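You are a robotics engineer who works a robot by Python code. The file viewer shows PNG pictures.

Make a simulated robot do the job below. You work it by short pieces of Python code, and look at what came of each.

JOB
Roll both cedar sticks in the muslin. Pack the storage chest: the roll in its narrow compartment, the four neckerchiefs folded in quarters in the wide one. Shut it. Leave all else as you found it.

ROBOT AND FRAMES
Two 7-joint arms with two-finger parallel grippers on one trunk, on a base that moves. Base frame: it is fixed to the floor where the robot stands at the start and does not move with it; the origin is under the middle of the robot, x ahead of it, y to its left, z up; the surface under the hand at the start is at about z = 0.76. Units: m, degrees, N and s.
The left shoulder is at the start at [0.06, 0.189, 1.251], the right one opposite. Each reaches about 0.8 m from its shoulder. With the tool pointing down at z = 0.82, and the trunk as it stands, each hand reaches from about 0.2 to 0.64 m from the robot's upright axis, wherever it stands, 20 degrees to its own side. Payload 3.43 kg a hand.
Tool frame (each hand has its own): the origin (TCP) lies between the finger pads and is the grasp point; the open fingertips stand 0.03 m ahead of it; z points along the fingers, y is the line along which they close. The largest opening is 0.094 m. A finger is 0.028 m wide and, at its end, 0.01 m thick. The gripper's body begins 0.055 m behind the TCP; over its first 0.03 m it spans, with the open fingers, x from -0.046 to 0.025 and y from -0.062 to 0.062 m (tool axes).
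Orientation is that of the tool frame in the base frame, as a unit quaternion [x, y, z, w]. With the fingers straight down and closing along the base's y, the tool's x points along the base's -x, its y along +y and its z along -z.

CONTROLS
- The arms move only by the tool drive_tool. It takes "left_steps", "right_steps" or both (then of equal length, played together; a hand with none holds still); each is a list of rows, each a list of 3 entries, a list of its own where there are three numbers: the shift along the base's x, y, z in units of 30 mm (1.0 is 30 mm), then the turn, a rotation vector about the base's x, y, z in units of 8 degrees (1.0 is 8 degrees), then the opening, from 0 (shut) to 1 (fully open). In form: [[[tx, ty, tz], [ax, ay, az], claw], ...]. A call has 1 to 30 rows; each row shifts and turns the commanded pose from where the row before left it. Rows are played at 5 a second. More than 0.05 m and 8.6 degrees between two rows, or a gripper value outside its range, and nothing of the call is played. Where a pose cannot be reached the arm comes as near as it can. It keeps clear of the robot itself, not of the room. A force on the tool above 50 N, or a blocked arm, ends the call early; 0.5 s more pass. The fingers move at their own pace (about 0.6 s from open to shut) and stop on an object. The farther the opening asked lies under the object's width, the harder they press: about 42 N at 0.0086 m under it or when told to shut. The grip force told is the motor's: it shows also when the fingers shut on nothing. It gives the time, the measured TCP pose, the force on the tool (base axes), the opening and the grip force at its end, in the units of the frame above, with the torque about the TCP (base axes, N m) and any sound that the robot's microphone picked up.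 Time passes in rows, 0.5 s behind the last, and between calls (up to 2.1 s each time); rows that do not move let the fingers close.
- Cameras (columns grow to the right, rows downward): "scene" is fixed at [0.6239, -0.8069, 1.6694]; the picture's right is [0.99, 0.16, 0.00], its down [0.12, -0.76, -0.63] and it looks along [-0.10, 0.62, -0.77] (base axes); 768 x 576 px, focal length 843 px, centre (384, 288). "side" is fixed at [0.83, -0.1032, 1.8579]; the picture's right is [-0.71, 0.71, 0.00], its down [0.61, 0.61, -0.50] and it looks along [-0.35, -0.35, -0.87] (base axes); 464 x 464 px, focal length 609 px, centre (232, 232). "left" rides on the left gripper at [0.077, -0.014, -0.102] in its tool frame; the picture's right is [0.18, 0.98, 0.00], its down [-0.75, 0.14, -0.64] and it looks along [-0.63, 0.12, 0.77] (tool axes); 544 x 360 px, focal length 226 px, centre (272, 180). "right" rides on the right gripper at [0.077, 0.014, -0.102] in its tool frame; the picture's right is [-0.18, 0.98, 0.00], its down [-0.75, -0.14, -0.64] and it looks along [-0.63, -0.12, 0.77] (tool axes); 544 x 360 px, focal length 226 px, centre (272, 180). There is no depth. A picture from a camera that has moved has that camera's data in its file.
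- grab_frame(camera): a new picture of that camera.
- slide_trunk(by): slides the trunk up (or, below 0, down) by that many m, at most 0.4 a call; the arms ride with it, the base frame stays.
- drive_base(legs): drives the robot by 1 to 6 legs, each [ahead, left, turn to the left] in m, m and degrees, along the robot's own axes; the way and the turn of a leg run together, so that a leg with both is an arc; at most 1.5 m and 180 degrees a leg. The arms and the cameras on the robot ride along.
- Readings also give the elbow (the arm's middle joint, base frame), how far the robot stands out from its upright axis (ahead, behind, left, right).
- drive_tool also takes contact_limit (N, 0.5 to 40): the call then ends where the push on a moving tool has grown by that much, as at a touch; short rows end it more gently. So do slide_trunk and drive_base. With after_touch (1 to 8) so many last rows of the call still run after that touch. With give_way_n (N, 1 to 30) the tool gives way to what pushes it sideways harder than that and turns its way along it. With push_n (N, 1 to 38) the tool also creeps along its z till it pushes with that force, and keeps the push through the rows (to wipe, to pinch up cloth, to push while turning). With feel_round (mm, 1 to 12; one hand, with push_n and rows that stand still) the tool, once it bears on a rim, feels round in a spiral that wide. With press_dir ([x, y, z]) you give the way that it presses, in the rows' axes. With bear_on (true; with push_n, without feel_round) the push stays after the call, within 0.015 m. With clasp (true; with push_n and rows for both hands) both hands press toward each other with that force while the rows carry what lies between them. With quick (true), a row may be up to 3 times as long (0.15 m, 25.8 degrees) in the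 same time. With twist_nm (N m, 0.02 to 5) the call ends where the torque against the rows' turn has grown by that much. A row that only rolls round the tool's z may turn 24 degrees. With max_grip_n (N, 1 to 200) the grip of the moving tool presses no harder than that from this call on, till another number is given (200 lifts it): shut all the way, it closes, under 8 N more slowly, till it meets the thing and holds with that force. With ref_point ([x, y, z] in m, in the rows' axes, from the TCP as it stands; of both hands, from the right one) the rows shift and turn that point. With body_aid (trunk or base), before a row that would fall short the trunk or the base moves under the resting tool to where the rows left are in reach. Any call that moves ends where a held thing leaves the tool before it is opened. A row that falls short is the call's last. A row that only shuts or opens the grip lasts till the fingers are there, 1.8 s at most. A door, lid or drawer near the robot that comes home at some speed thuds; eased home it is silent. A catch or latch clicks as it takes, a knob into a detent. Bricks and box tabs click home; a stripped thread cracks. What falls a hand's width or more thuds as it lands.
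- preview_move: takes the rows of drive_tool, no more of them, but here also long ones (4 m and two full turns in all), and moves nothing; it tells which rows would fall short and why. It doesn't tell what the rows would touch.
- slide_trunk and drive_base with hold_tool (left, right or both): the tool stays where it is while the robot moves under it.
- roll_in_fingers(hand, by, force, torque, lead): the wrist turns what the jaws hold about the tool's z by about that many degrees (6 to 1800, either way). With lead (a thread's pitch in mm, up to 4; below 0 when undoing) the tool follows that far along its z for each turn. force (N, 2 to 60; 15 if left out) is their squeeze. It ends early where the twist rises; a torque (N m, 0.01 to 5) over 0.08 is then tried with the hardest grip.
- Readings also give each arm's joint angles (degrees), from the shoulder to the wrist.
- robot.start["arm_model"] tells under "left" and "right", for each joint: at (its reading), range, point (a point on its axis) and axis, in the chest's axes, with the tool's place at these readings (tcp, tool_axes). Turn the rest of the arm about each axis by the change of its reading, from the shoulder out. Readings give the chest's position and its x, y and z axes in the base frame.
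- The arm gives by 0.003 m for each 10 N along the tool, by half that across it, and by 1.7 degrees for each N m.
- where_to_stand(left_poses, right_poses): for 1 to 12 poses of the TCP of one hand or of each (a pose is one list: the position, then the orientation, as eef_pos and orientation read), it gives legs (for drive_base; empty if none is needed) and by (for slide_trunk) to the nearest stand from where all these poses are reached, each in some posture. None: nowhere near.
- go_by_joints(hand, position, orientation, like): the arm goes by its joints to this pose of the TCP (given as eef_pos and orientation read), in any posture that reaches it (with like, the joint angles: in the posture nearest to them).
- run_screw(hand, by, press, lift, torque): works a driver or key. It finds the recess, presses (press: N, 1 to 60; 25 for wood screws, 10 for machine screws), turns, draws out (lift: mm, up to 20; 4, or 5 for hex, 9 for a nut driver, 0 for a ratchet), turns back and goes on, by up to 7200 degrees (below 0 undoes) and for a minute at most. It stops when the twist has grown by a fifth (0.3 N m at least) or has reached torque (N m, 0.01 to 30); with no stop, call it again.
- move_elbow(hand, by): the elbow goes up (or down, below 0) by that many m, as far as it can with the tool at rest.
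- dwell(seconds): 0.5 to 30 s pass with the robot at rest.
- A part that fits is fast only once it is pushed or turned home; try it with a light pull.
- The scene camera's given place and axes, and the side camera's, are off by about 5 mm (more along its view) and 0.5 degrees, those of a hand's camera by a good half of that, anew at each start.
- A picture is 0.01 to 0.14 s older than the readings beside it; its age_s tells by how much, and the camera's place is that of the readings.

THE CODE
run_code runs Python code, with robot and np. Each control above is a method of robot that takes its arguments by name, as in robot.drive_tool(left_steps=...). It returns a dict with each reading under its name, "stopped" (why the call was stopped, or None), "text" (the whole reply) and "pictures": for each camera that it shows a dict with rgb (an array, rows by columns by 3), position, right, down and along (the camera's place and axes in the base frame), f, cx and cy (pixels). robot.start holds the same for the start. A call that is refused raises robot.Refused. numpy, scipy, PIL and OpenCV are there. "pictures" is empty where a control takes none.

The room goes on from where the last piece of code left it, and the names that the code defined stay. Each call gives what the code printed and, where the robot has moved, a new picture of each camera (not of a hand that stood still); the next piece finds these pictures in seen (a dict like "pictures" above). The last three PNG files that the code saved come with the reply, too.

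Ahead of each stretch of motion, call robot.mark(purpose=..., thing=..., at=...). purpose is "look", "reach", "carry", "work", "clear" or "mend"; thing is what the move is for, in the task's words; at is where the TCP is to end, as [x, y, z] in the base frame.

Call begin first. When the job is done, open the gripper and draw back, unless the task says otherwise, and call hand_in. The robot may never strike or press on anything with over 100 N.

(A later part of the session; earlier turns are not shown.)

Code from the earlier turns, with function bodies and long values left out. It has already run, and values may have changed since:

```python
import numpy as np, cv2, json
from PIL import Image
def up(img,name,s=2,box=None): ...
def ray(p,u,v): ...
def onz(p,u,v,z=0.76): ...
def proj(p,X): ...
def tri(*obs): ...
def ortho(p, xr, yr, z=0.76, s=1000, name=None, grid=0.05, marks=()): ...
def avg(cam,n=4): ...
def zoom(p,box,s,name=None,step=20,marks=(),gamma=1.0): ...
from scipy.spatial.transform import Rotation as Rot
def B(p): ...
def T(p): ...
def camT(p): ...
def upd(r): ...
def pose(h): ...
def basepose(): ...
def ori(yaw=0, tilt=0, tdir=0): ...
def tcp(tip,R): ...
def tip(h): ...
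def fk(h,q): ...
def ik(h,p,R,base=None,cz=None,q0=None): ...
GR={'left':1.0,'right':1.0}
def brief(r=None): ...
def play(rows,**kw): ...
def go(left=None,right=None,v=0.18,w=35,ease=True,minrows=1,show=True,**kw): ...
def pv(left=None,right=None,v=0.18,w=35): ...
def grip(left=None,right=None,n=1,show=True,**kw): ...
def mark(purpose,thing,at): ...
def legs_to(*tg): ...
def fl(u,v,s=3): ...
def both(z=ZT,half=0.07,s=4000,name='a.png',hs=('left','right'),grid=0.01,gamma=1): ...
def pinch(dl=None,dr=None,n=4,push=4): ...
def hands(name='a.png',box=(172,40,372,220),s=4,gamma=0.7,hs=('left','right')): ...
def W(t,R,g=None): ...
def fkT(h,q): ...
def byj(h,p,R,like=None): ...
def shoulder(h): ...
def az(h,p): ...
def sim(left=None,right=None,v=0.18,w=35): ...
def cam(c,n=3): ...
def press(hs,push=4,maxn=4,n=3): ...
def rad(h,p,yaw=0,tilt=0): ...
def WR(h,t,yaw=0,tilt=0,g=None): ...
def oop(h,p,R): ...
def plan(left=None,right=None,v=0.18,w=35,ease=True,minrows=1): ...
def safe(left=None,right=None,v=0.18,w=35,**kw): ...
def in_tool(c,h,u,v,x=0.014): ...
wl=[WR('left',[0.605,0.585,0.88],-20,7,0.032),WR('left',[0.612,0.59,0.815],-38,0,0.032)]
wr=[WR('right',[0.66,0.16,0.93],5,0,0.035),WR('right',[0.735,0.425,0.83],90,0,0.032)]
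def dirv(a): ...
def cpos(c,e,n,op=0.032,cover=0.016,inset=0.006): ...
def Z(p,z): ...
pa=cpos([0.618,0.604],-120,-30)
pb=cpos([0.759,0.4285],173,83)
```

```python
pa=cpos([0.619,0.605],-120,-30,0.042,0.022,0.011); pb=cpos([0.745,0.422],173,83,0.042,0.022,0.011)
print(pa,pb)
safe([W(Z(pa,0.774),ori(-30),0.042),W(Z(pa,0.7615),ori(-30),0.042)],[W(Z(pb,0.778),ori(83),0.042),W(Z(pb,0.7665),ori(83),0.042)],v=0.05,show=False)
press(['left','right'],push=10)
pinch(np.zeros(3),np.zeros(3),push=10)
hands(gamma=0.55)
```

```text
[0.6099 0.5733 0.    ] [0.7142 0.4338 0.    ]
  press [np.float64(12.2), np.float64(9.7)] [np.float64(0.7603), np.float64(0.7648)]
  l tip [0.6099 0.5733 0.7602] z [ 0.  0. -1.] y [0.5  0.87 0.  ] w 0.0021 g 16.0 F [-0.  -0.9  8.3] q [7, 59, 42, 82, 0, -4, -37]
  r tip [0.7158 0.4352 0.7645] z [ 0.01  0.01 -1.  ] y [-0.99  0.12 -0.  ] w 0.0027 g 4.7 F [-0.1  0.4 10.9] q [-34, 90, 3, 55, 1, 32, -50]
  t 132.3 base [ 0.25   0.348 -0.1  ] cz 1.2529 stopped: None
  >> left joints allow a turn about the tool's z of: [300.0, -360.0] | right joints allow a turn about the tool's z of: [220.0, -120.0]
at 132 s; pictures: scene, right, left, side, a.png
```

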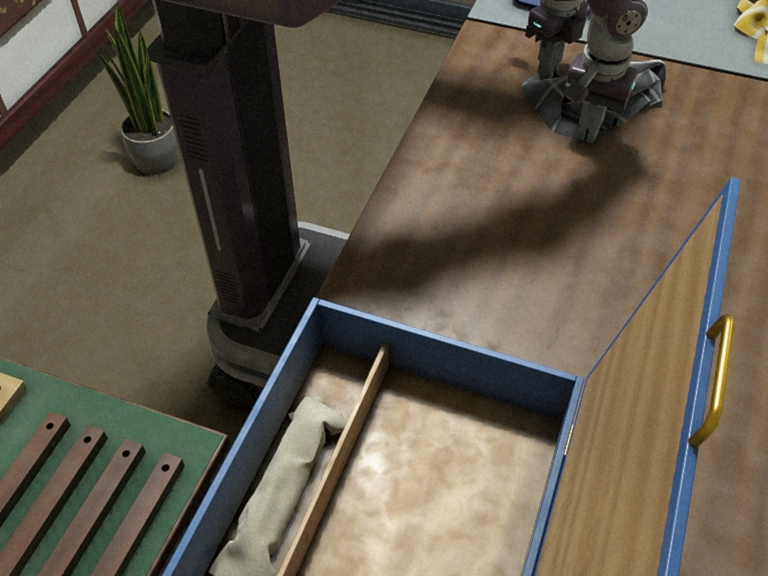

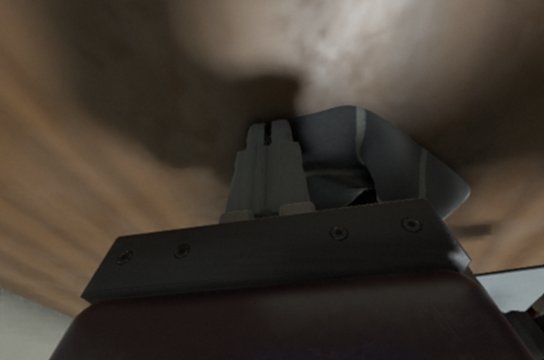

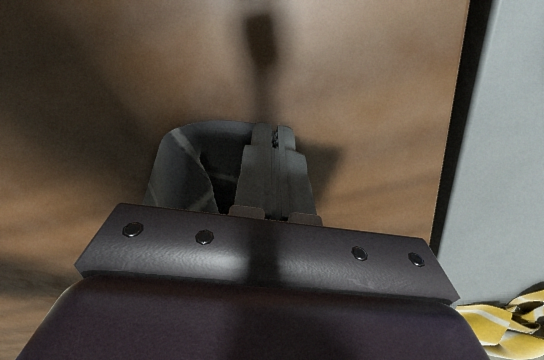

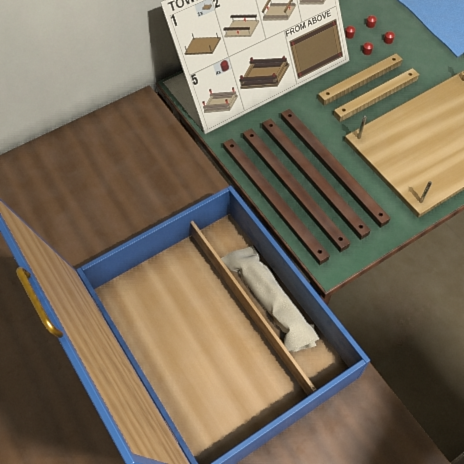

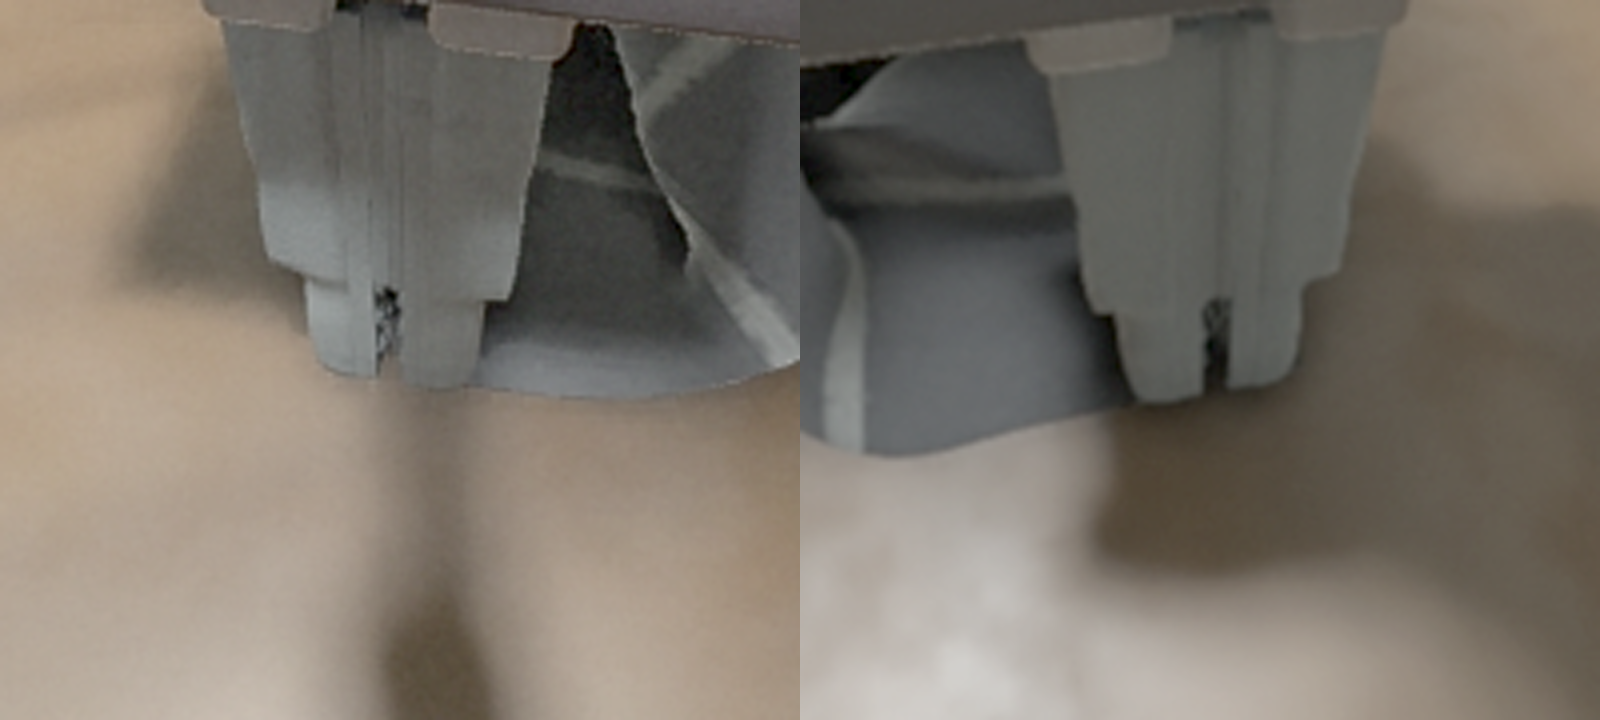

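```python
wl=[WR('left',[0.61,0.575,0.84],-26,0),WR('left',[0.62,0.53,0.97],-12,6),WR('left',[0.61,0.45,1.10],0,16)]
wr=[WR('right',[0.705,0.425,0.84],68,0),WR('right',[0.66,0.355,0.97],30,6),WR('right',[0.61,0.26,1.10],0,16)]
sim(wl,wr); mark('work','grey neckerchief',[0.60,0.45,1.13])
safe(wl,wr,v=0.15,w=40)
def rot(c,s=2): return cv2.resize((255*(c['rgb'][::-1,::-1]/255.)**0.7).astype(np.uint8)[110:],None,fx=s,fy=s,interpolation=cv2.INTER_CUBIC)
def look(name='a.png'): Image.fromarray(np.vstack([rot(cam('left'),2.5),rot(cam('right'),2.5)])).save(name)
look()
```

```text
left [(2, -2, -36), (5, -1, -35), (10, 0, -31), (-1, 3, -12), (-1, 5, -3), (-1, 9, 8), (0, 13, 17)]
right [(0, 30, -40), (0, 26, -27), (0, 20, -15), (0, 16, -4), (0, 11, 5), (1, 9, 13), (1, 11, 18)]
  l tip [0.6086 0.4497 1.0965] z [ 0.26 -0.07 -0.96] y [ 0.01  1.   -0.07] w 0.0021 g 15.7 F [ 0.1  0.1 -0.2] q [-16, -4, 28, 127, -1, 13, 17]
  r tip [0.6081 0.2598 1.0955] z [ 0.25  0.1  -0.96] y [-0.02  1.    0.09] w 0.0021 g 42.0 F [-0.   0.2  0. ] q [-18, 6, 14, 134, 4, 11, 15]
  t 136.4 base [ 0.25   0.348 -0.1  ] cz 1.2541 stopped: None
  >> left joints allow a turn about the tool's z of: [190.0, -150.0] | right joints allow a turn about the tool's z of: [160.0, -190.0]
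at 137 s; pictures: scene, right, left, side, a.png
```

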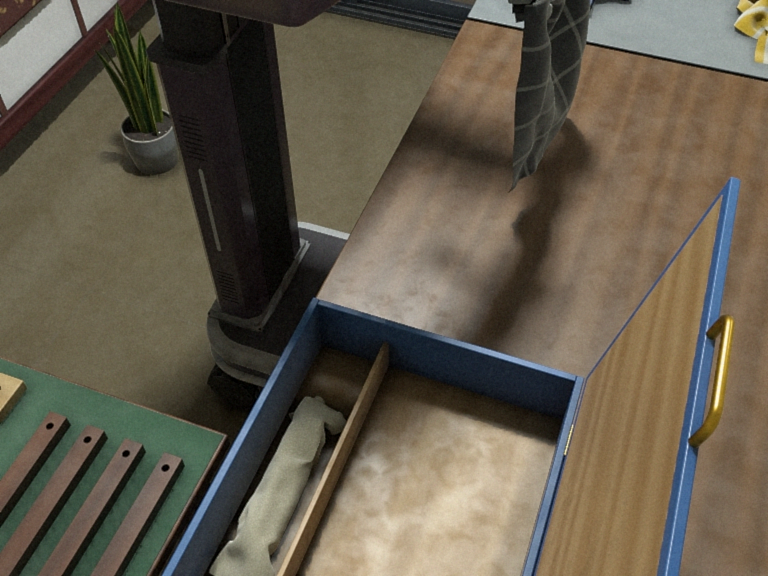

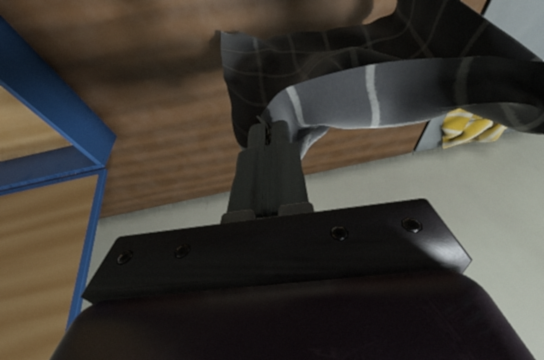

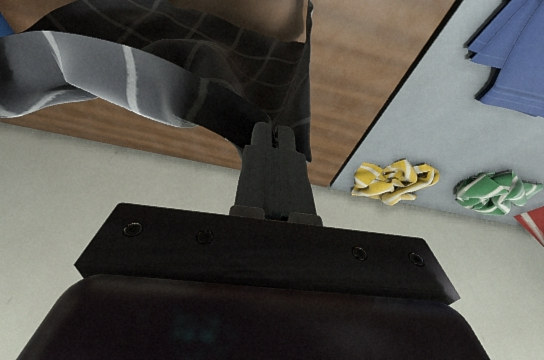

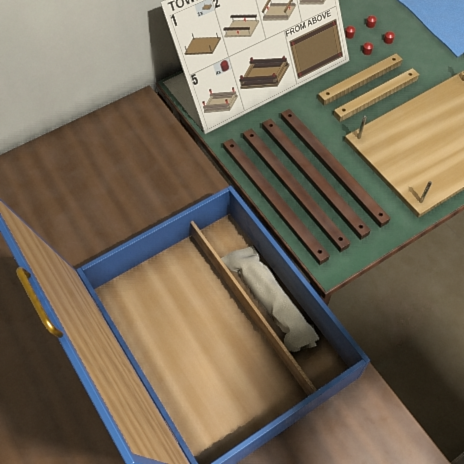

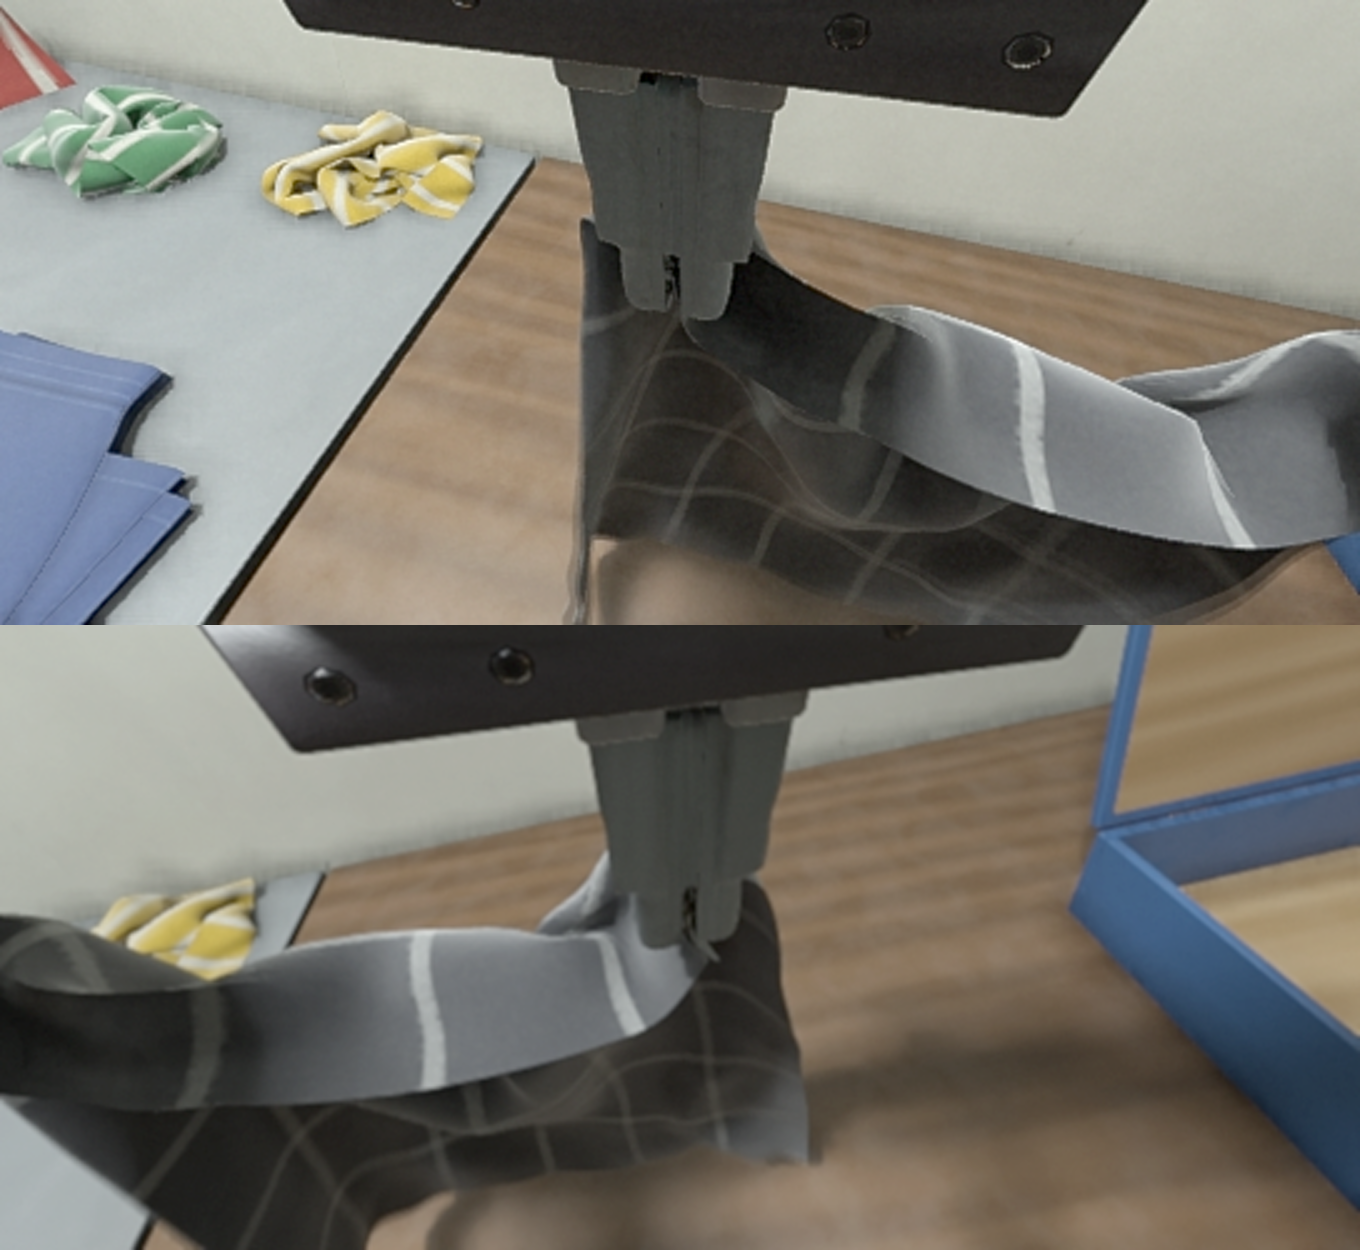

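```python
safe([WR('left',[0.61,0.468,1.15],0,20)],[WR('right',[0.61,0.243,1.15],0,20)],v=0.1,show=False)
go([WR('left',[0.61,0.50,1.15],0,20)],[WR('right',[0.61,0.21,1.15],0,20)],v=0.025,contact_limit=1.5)
print('span',np.linalg.norm(tip('left')-tip('right')))
r=upd(robot.dwell(seconds=0.6))
def look(name='a.png',n=1): Image.fromarray(np.vstack([rot(cam('left',n),2.5),rot(cam('right',n),2.5)])).save(name)
look()
```

```text
l tip [0.6098 0.4798 1.1502] z [ 0.34 -0.07 -0.94] y [ 0.01  1.   -0.07] w 0.0021 g 16.1 F [ 0.2 -1.4 -0.5] q [-10, -12, 20, 133, 1, 18, 9]
  r tip [0.6102 0.2324 1.1495] z [ 0.33  0.08 -0.94] y [-0.01  1.    0.08] w 0.0021 g 42.0 F [-0.2  2.   0.1] q [-14, -6, 12, 136, -1, 17, 15]
  t 140.8 base [ 0.25   0.348 -0.1  ] cz 1.2528 stopped: stopped in row 5 (right hand): the force on the tool changed by as much as was asked; the commanded pose now lies on the row's line, as far along as the tool got
  >> left joints allow a turn about the tool's z of: [180.0, -160.0] | right joints allow a turn about the tool's z of: [150.0, -190.0] | stopped in row 5 (right hand): the force on the tool changed by as much as was asked; the commanded pose now lies on the row's line, as far along as the tool got
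span 0.24737856461278834
at 142 s; pictures: scene, right, left, side, a.png
```

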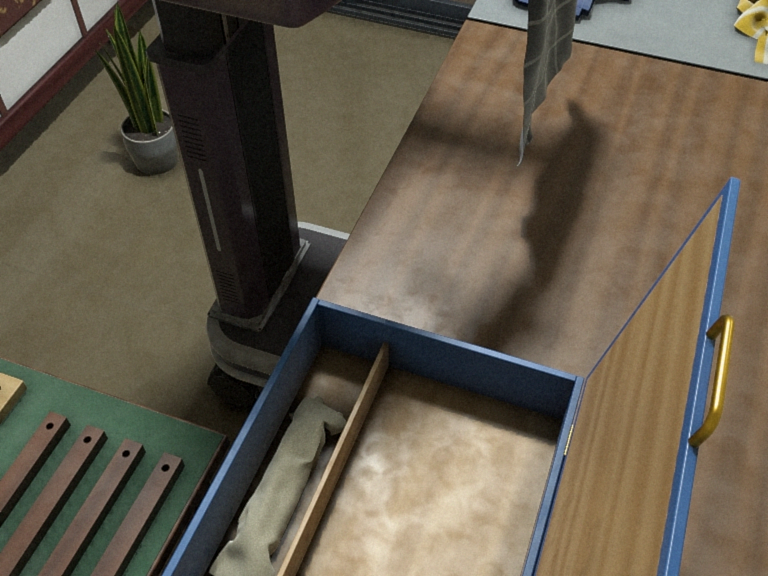

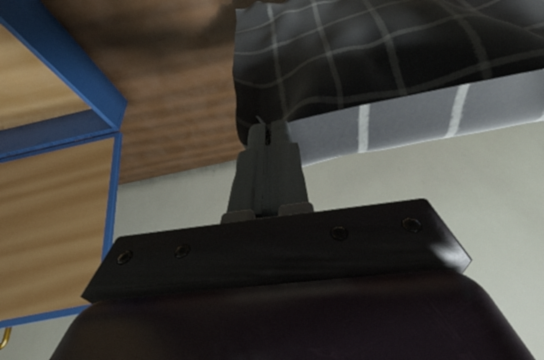

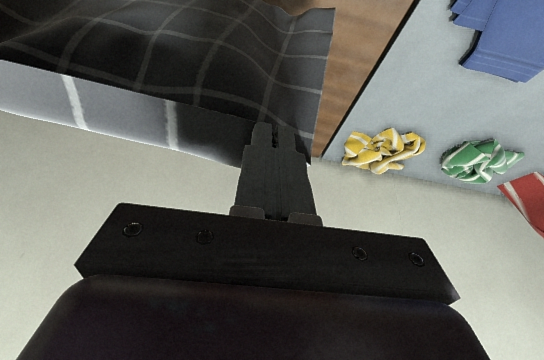

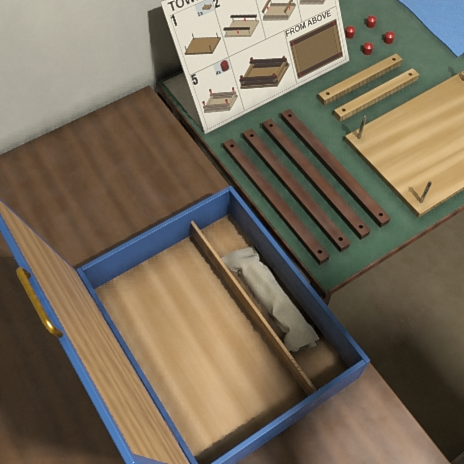

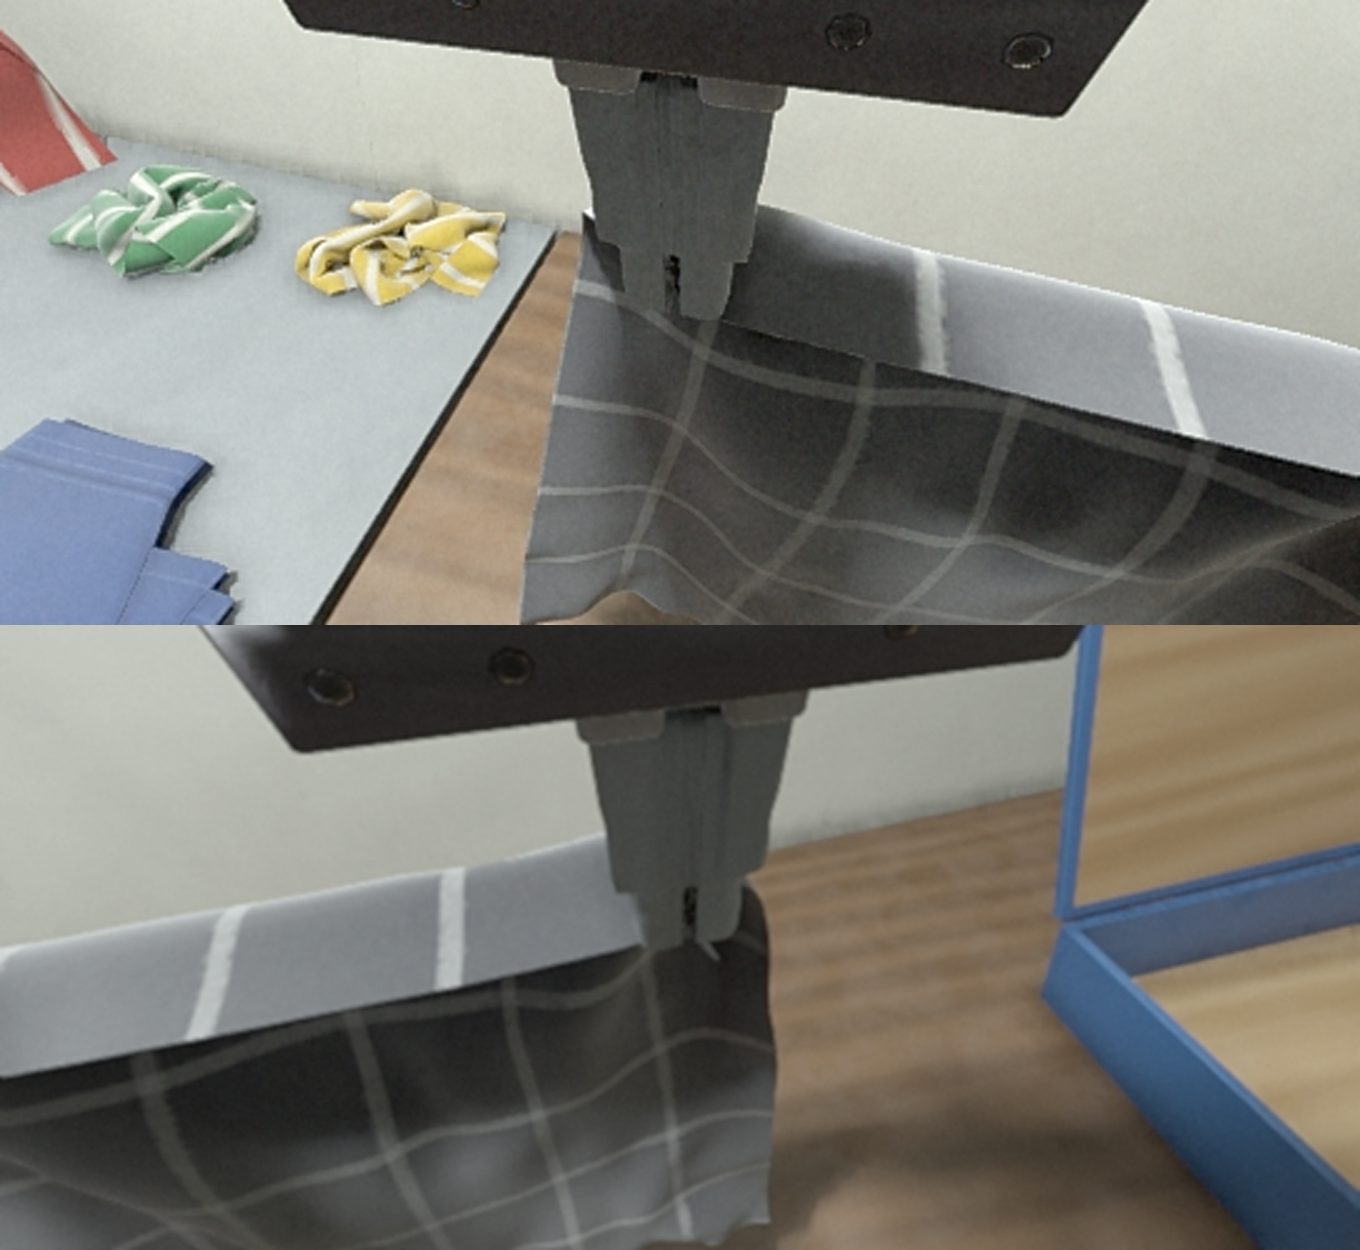

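```python
def pvlong(left=None,right=None):
    rows={}
    for h,l in (('left',left),('right',right)):
        if l is None: continue
        p,R=pose(h); rs=[]
        for x in l:
            rs.append([(B(x[0]-p)/0.03).tolist(),(np.degrees(B(Rot.from_matrix(x[1]@R.T).as_rotvec()))/8).tolist(),GR[h]]); p,R=x[0],x[1]
        rows[h+'_steps']=rs
    print(robot.preview_move(**rows)['text'])
def frame(N,phi):
    el=dirv(90+phi); ef=dirv(phi); N=np.r_[N[:2],0]
    return lambda f,l,z: N+ef*f+el*l+np.array([0,0,z])
for N,phi in (((0.555,0.36),25),((0.57,0.36),20),((0.56,0.37),15)):
    Fr=frame(N,phi); s=0.122
    seq=[(-0.03,1.11,10),(0.19,0.90,0),(0.0,0.77,0)]
    wl=[WR('left',Fr(f,s,z),phi,t) for f,z,t in seq]; wr=[WR('right',Fr(f,-s,z),phi,t) for f,z,t in seq]
    wl+=[WR('left',Fr(0.08,0.0,0.86),phi-90,0),WR('left',Fr(0.167,-0.143,0.76),phi-179,0)]
    wr+=[WR('right',Fr(0.0,-0.143,0.80),phi,0),WR('right',Fr(0.008,-0.143,0.76),phi,0)]
    print(N,phi); pvlong(wl,wr)
```

```text
(0.555, 0.36) 25
left hand would fall short: row 1 (row 1: joint 2, 4 at its end (1 is at the shoulder); short by 0.035 m and 7.0 degrees; another posture of the arm reaches the last pose; with body_aid the robot looks for a place from which the rows are in reach)
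(0.57, 0.36) 20
every row is in reach
(0.56, 0.37) 15
left hand would fall short: row 1 (row 1: joint 2, 4 at its end (1 is at the shoulder); short by 0.008 m and 1.0 degrees; another posture of the arm reaches the last pose; with body_aid the robot looks for a place from which the rows are in reach)
at 143 s; pictures: scene, side
```

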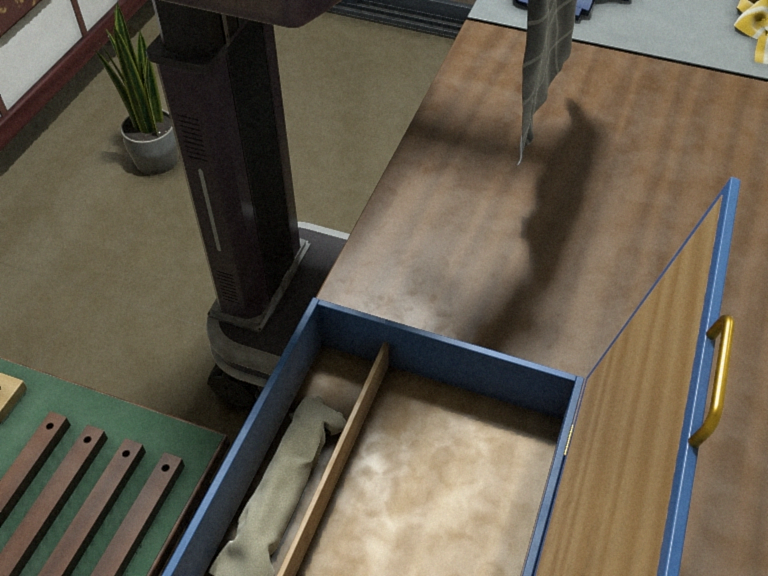

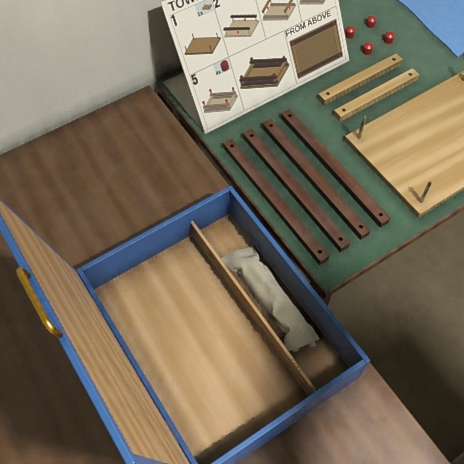

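```python
phi=20; Fr=frame((0.57,0.36),phi); s=0.1225
def two(seq,Fr,phi,s,yl=0,yr=0):
    return [WR('left',Fr(f,s,z),phi+yl,t) for f,z,t in seq],[WR('right',Fr(f,-s,z),phi+yr,t) for f,z,t in seq]
wl,wr=two([(-0.03,1.125,12)],Fr,phi,s)
mark('work','grey neckerchief',Fr(0.19,s,0.925))
safe(wl,wr,v=0.08,w=20,show=False)
wl,wr=two([(-0.012,1.09,10),(0.04,1.04,7),(0.19,0.895,0)],Fr,phi,s)
sim(wl,wr,v=0.1)
safe(wl,wr,v=0.1)
def top(name='b.png',xr=(0.42,0.90),yr=(0.08,0.64),z=0.762,s=2200,marks=(),n=2,g=0.7):
    c=cam('scene',n); c['rgb']=(255*(c['rgb']/255.)**g).astype(np.uint8); ortho(c,xr,yr,z=z,s=s,grid=0.05,name=name,marks=marks); return c
S4=top()
look()
```

```text
Traceback (most recent call last):
  File "code50", line 7, in <module>
    safe(wl,wr,v=0.08,w=20,show=False)
    ~~~~^^^^^^^^^^^^^^^^^^^^^^^^^^^^^^
  File "code34", line 11, in safe
    if 'every row is in reach' not in t: raise RuntimeError('NOT MOVED (%d rows/%d): '%(n,k)+t)
                                         ^^^^^^^^^^^^^^^^^^^^^^^^^^^^^^^^^^^^^^^^^^^^^^^^^^^^^^
RuntimeError: NOT MOVED (8 rows/1): left hand would fall short: row 7, 8 (row 7: joint 2, 4 at its end (1 is at the shoulder); short by 0.009 m and 1.0 degrees; the last pose is in reach with the trunk moved by 0.05 m; with body_aid the robot looks for a place from which the rows are in reach)
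at 143 s; pictures: scene, side
```

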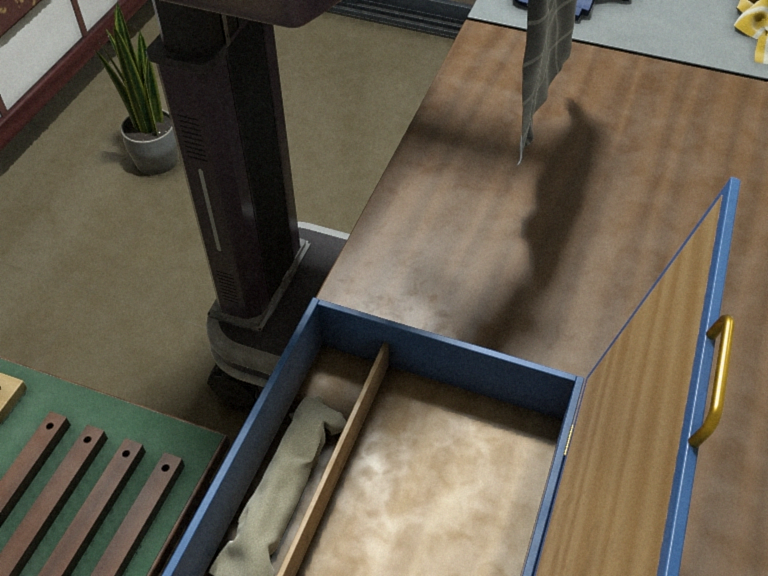

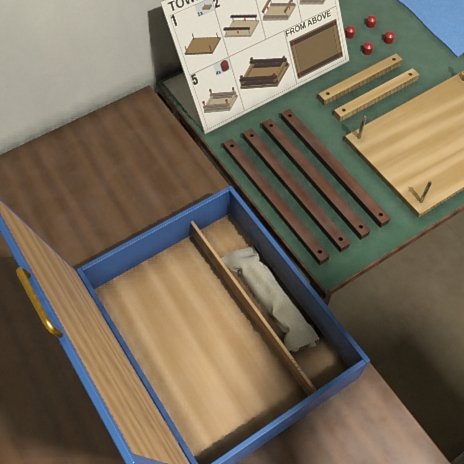

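```python
wl,wr=two([(-0.025,1.11,7)],Fr,phi,s)
safe(wl,wr,v=0.08,w=20,show=False)
wl,wr=two([(-0.010,1.088,6),(0.04,1.04,4),(0.19,0.895,0)],Fr,phi,s)
safe(wl,wr,v=0.1)
def top(name='b.png',xr=(0.42,0.90),yr=(0.08,0.64),z=0.762,s=2200,marks=(),n=2,g=0.7):
    c=cam('scene',n); c['rgb']=(255*(c['rgb']/255.)**g).astype(np.uint8); ortho(c,xr,yr,z=z,s=s,grid=0.05,name=name,marks=marks); return c
S4=top()
look()
```

```text
l tip [0.7071 0.5409 0.8939] z [-0. -0. -1.] y [-0.34  0.94 -0.  ] w 0.0021 g 15.9 F [ 0.1 -0.2  0. ] q [1, 46, 28, 87, 0, 18, 19]
  r tip [0.7901 0.3102 0.8947] z [-0. -0. -1.] y [-0.34  0.94 -0.  ] w 0.0021 g 42.0 F [-0.   0.2  0.3] q [-18, 68, 7, 67, 0, 38, -2]
  t 149.6 base [ 0.25   0.348 -0.1  ] cz 1.2558 stopped: None
  >> left joints allow a turn about the tool's z of: [190.0, -150.0] | right joints allow a turn about the tool's z of: [170.0, -170.0]
at 150 s; pictures: scene, right, left, side, b.png, a.png
```

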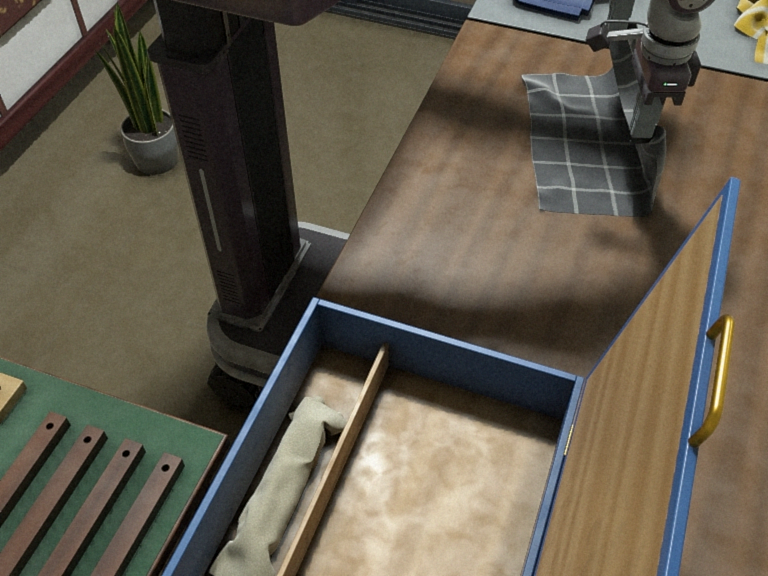

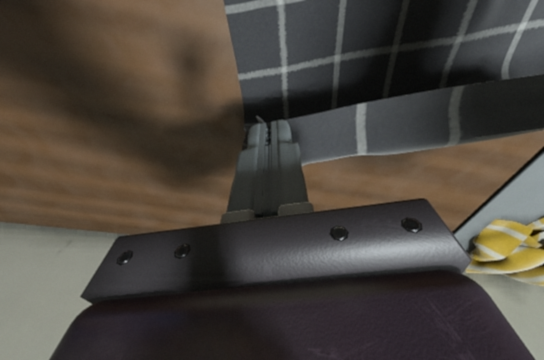

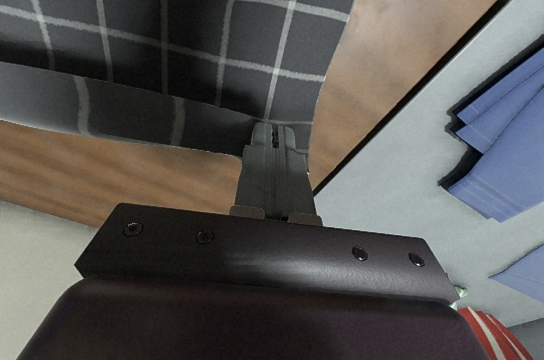

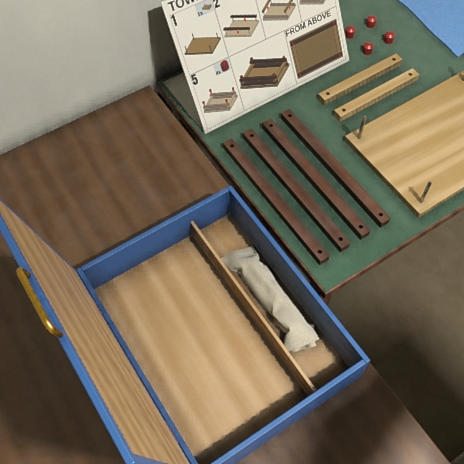

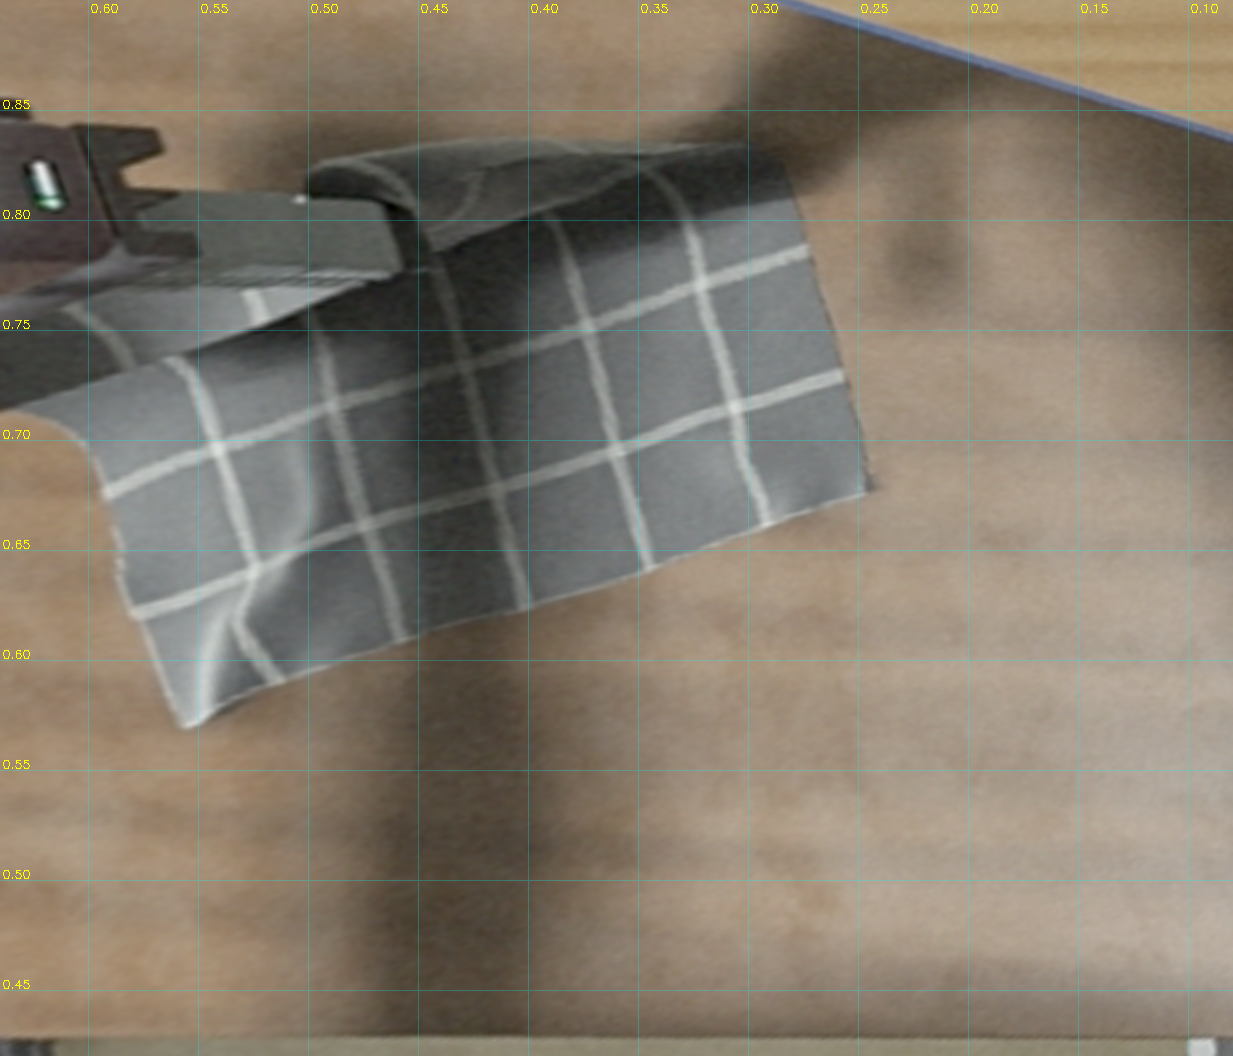

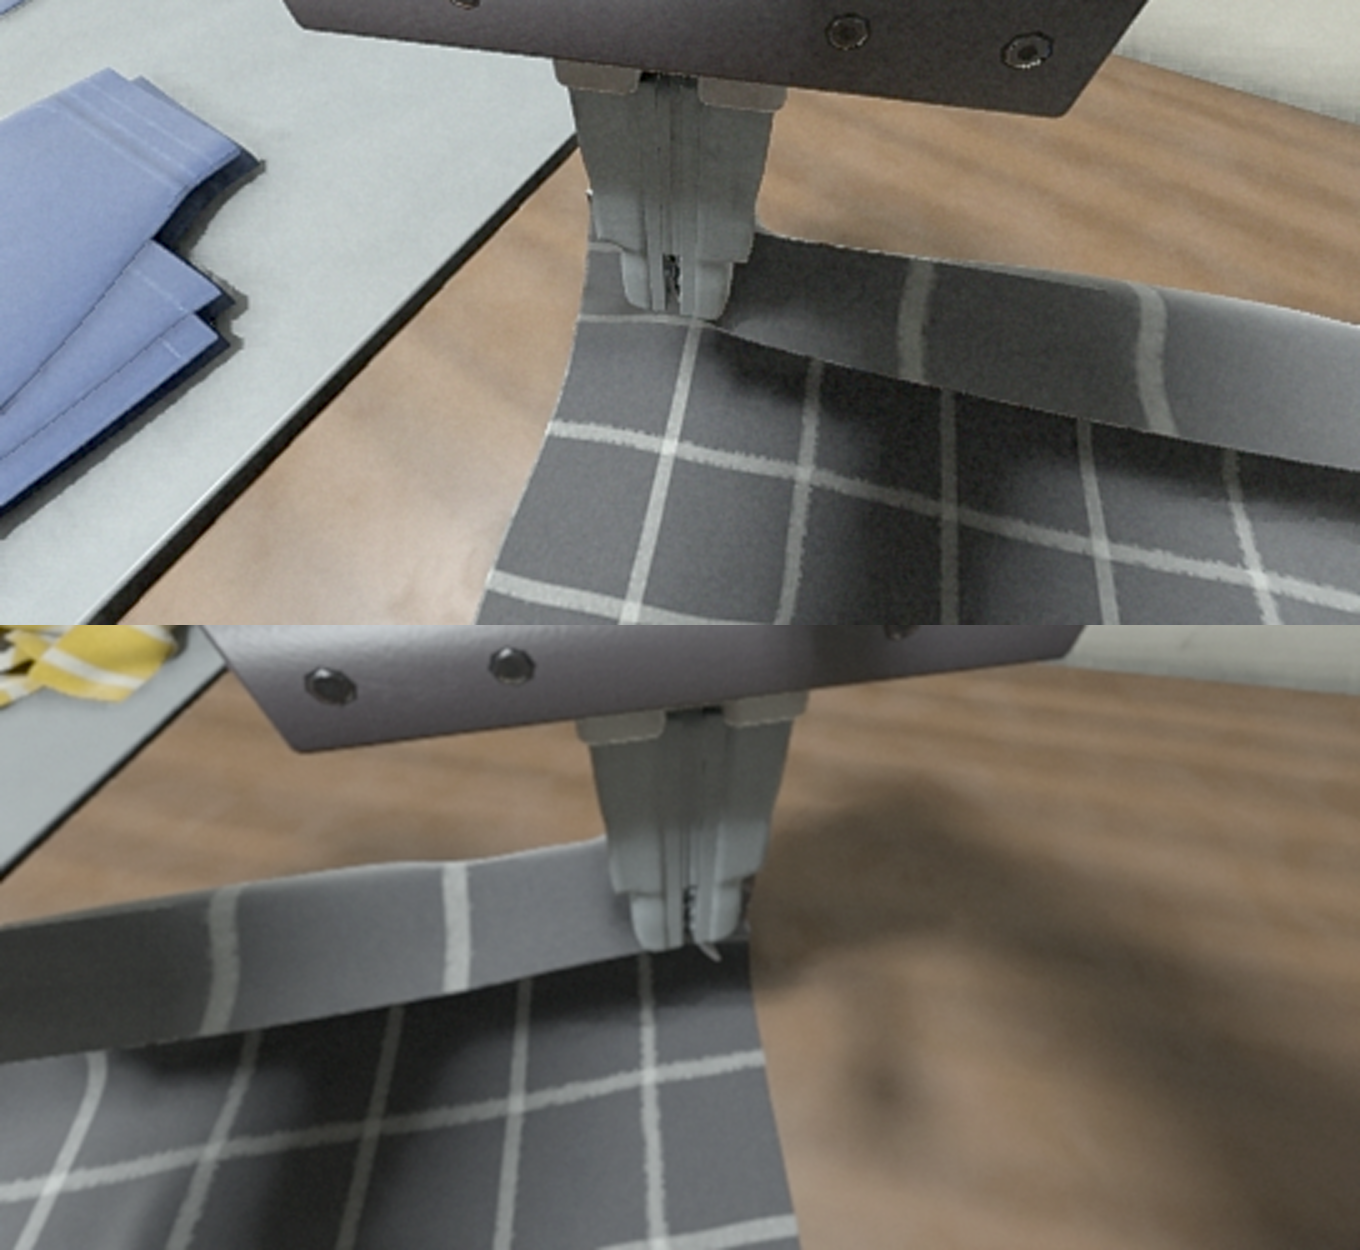

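```python
Fr=frame(frame((0.57,0.36),20)(0.066,0.016,0),19.5); phi=19.5
wl,wr=two([(0.10,0.885,0),(0.055,0.842,0),(0.02,0.795,0),(0.008,0.773,0)],Fr,phi,s)
mark('work','grey neckerchief',Fr(0.008,s,0.803))
safe(wl,wr,v=[0.08,0.08,0.07,0.05])
S4=top()
look()
```

```text
l tip [0.5929 0.5154 0.7736] z [ 0. -0. -1.] y [-0.33  0.94 -0.  ] w 0.0021 g 15.6 F [ 0.2 -0.2  0.2] q [-4, 56, 44, 87, -1, -8, 24]
  r tip [0.6759 0.2843 0.7725] z [-0.01  0.   -1.  ] y [-0.34  0.94  0.01] w 0.0021 g 42.3 F [0.  0.3 0.1] q [-19, 70, 22, 78, 2, 10, -3]
  t 153.1 base [ 0.25   0.348 -0.1  ] cz 1.2558 stopped: None
  >> left joints allow a turn about the tool's z of: [190.0, -150.0] | right joints allow a turn about the tool's z of: [170.0, -170.0]
at 153 s; pictures: scene, right, left, side, b.png, a.png
```

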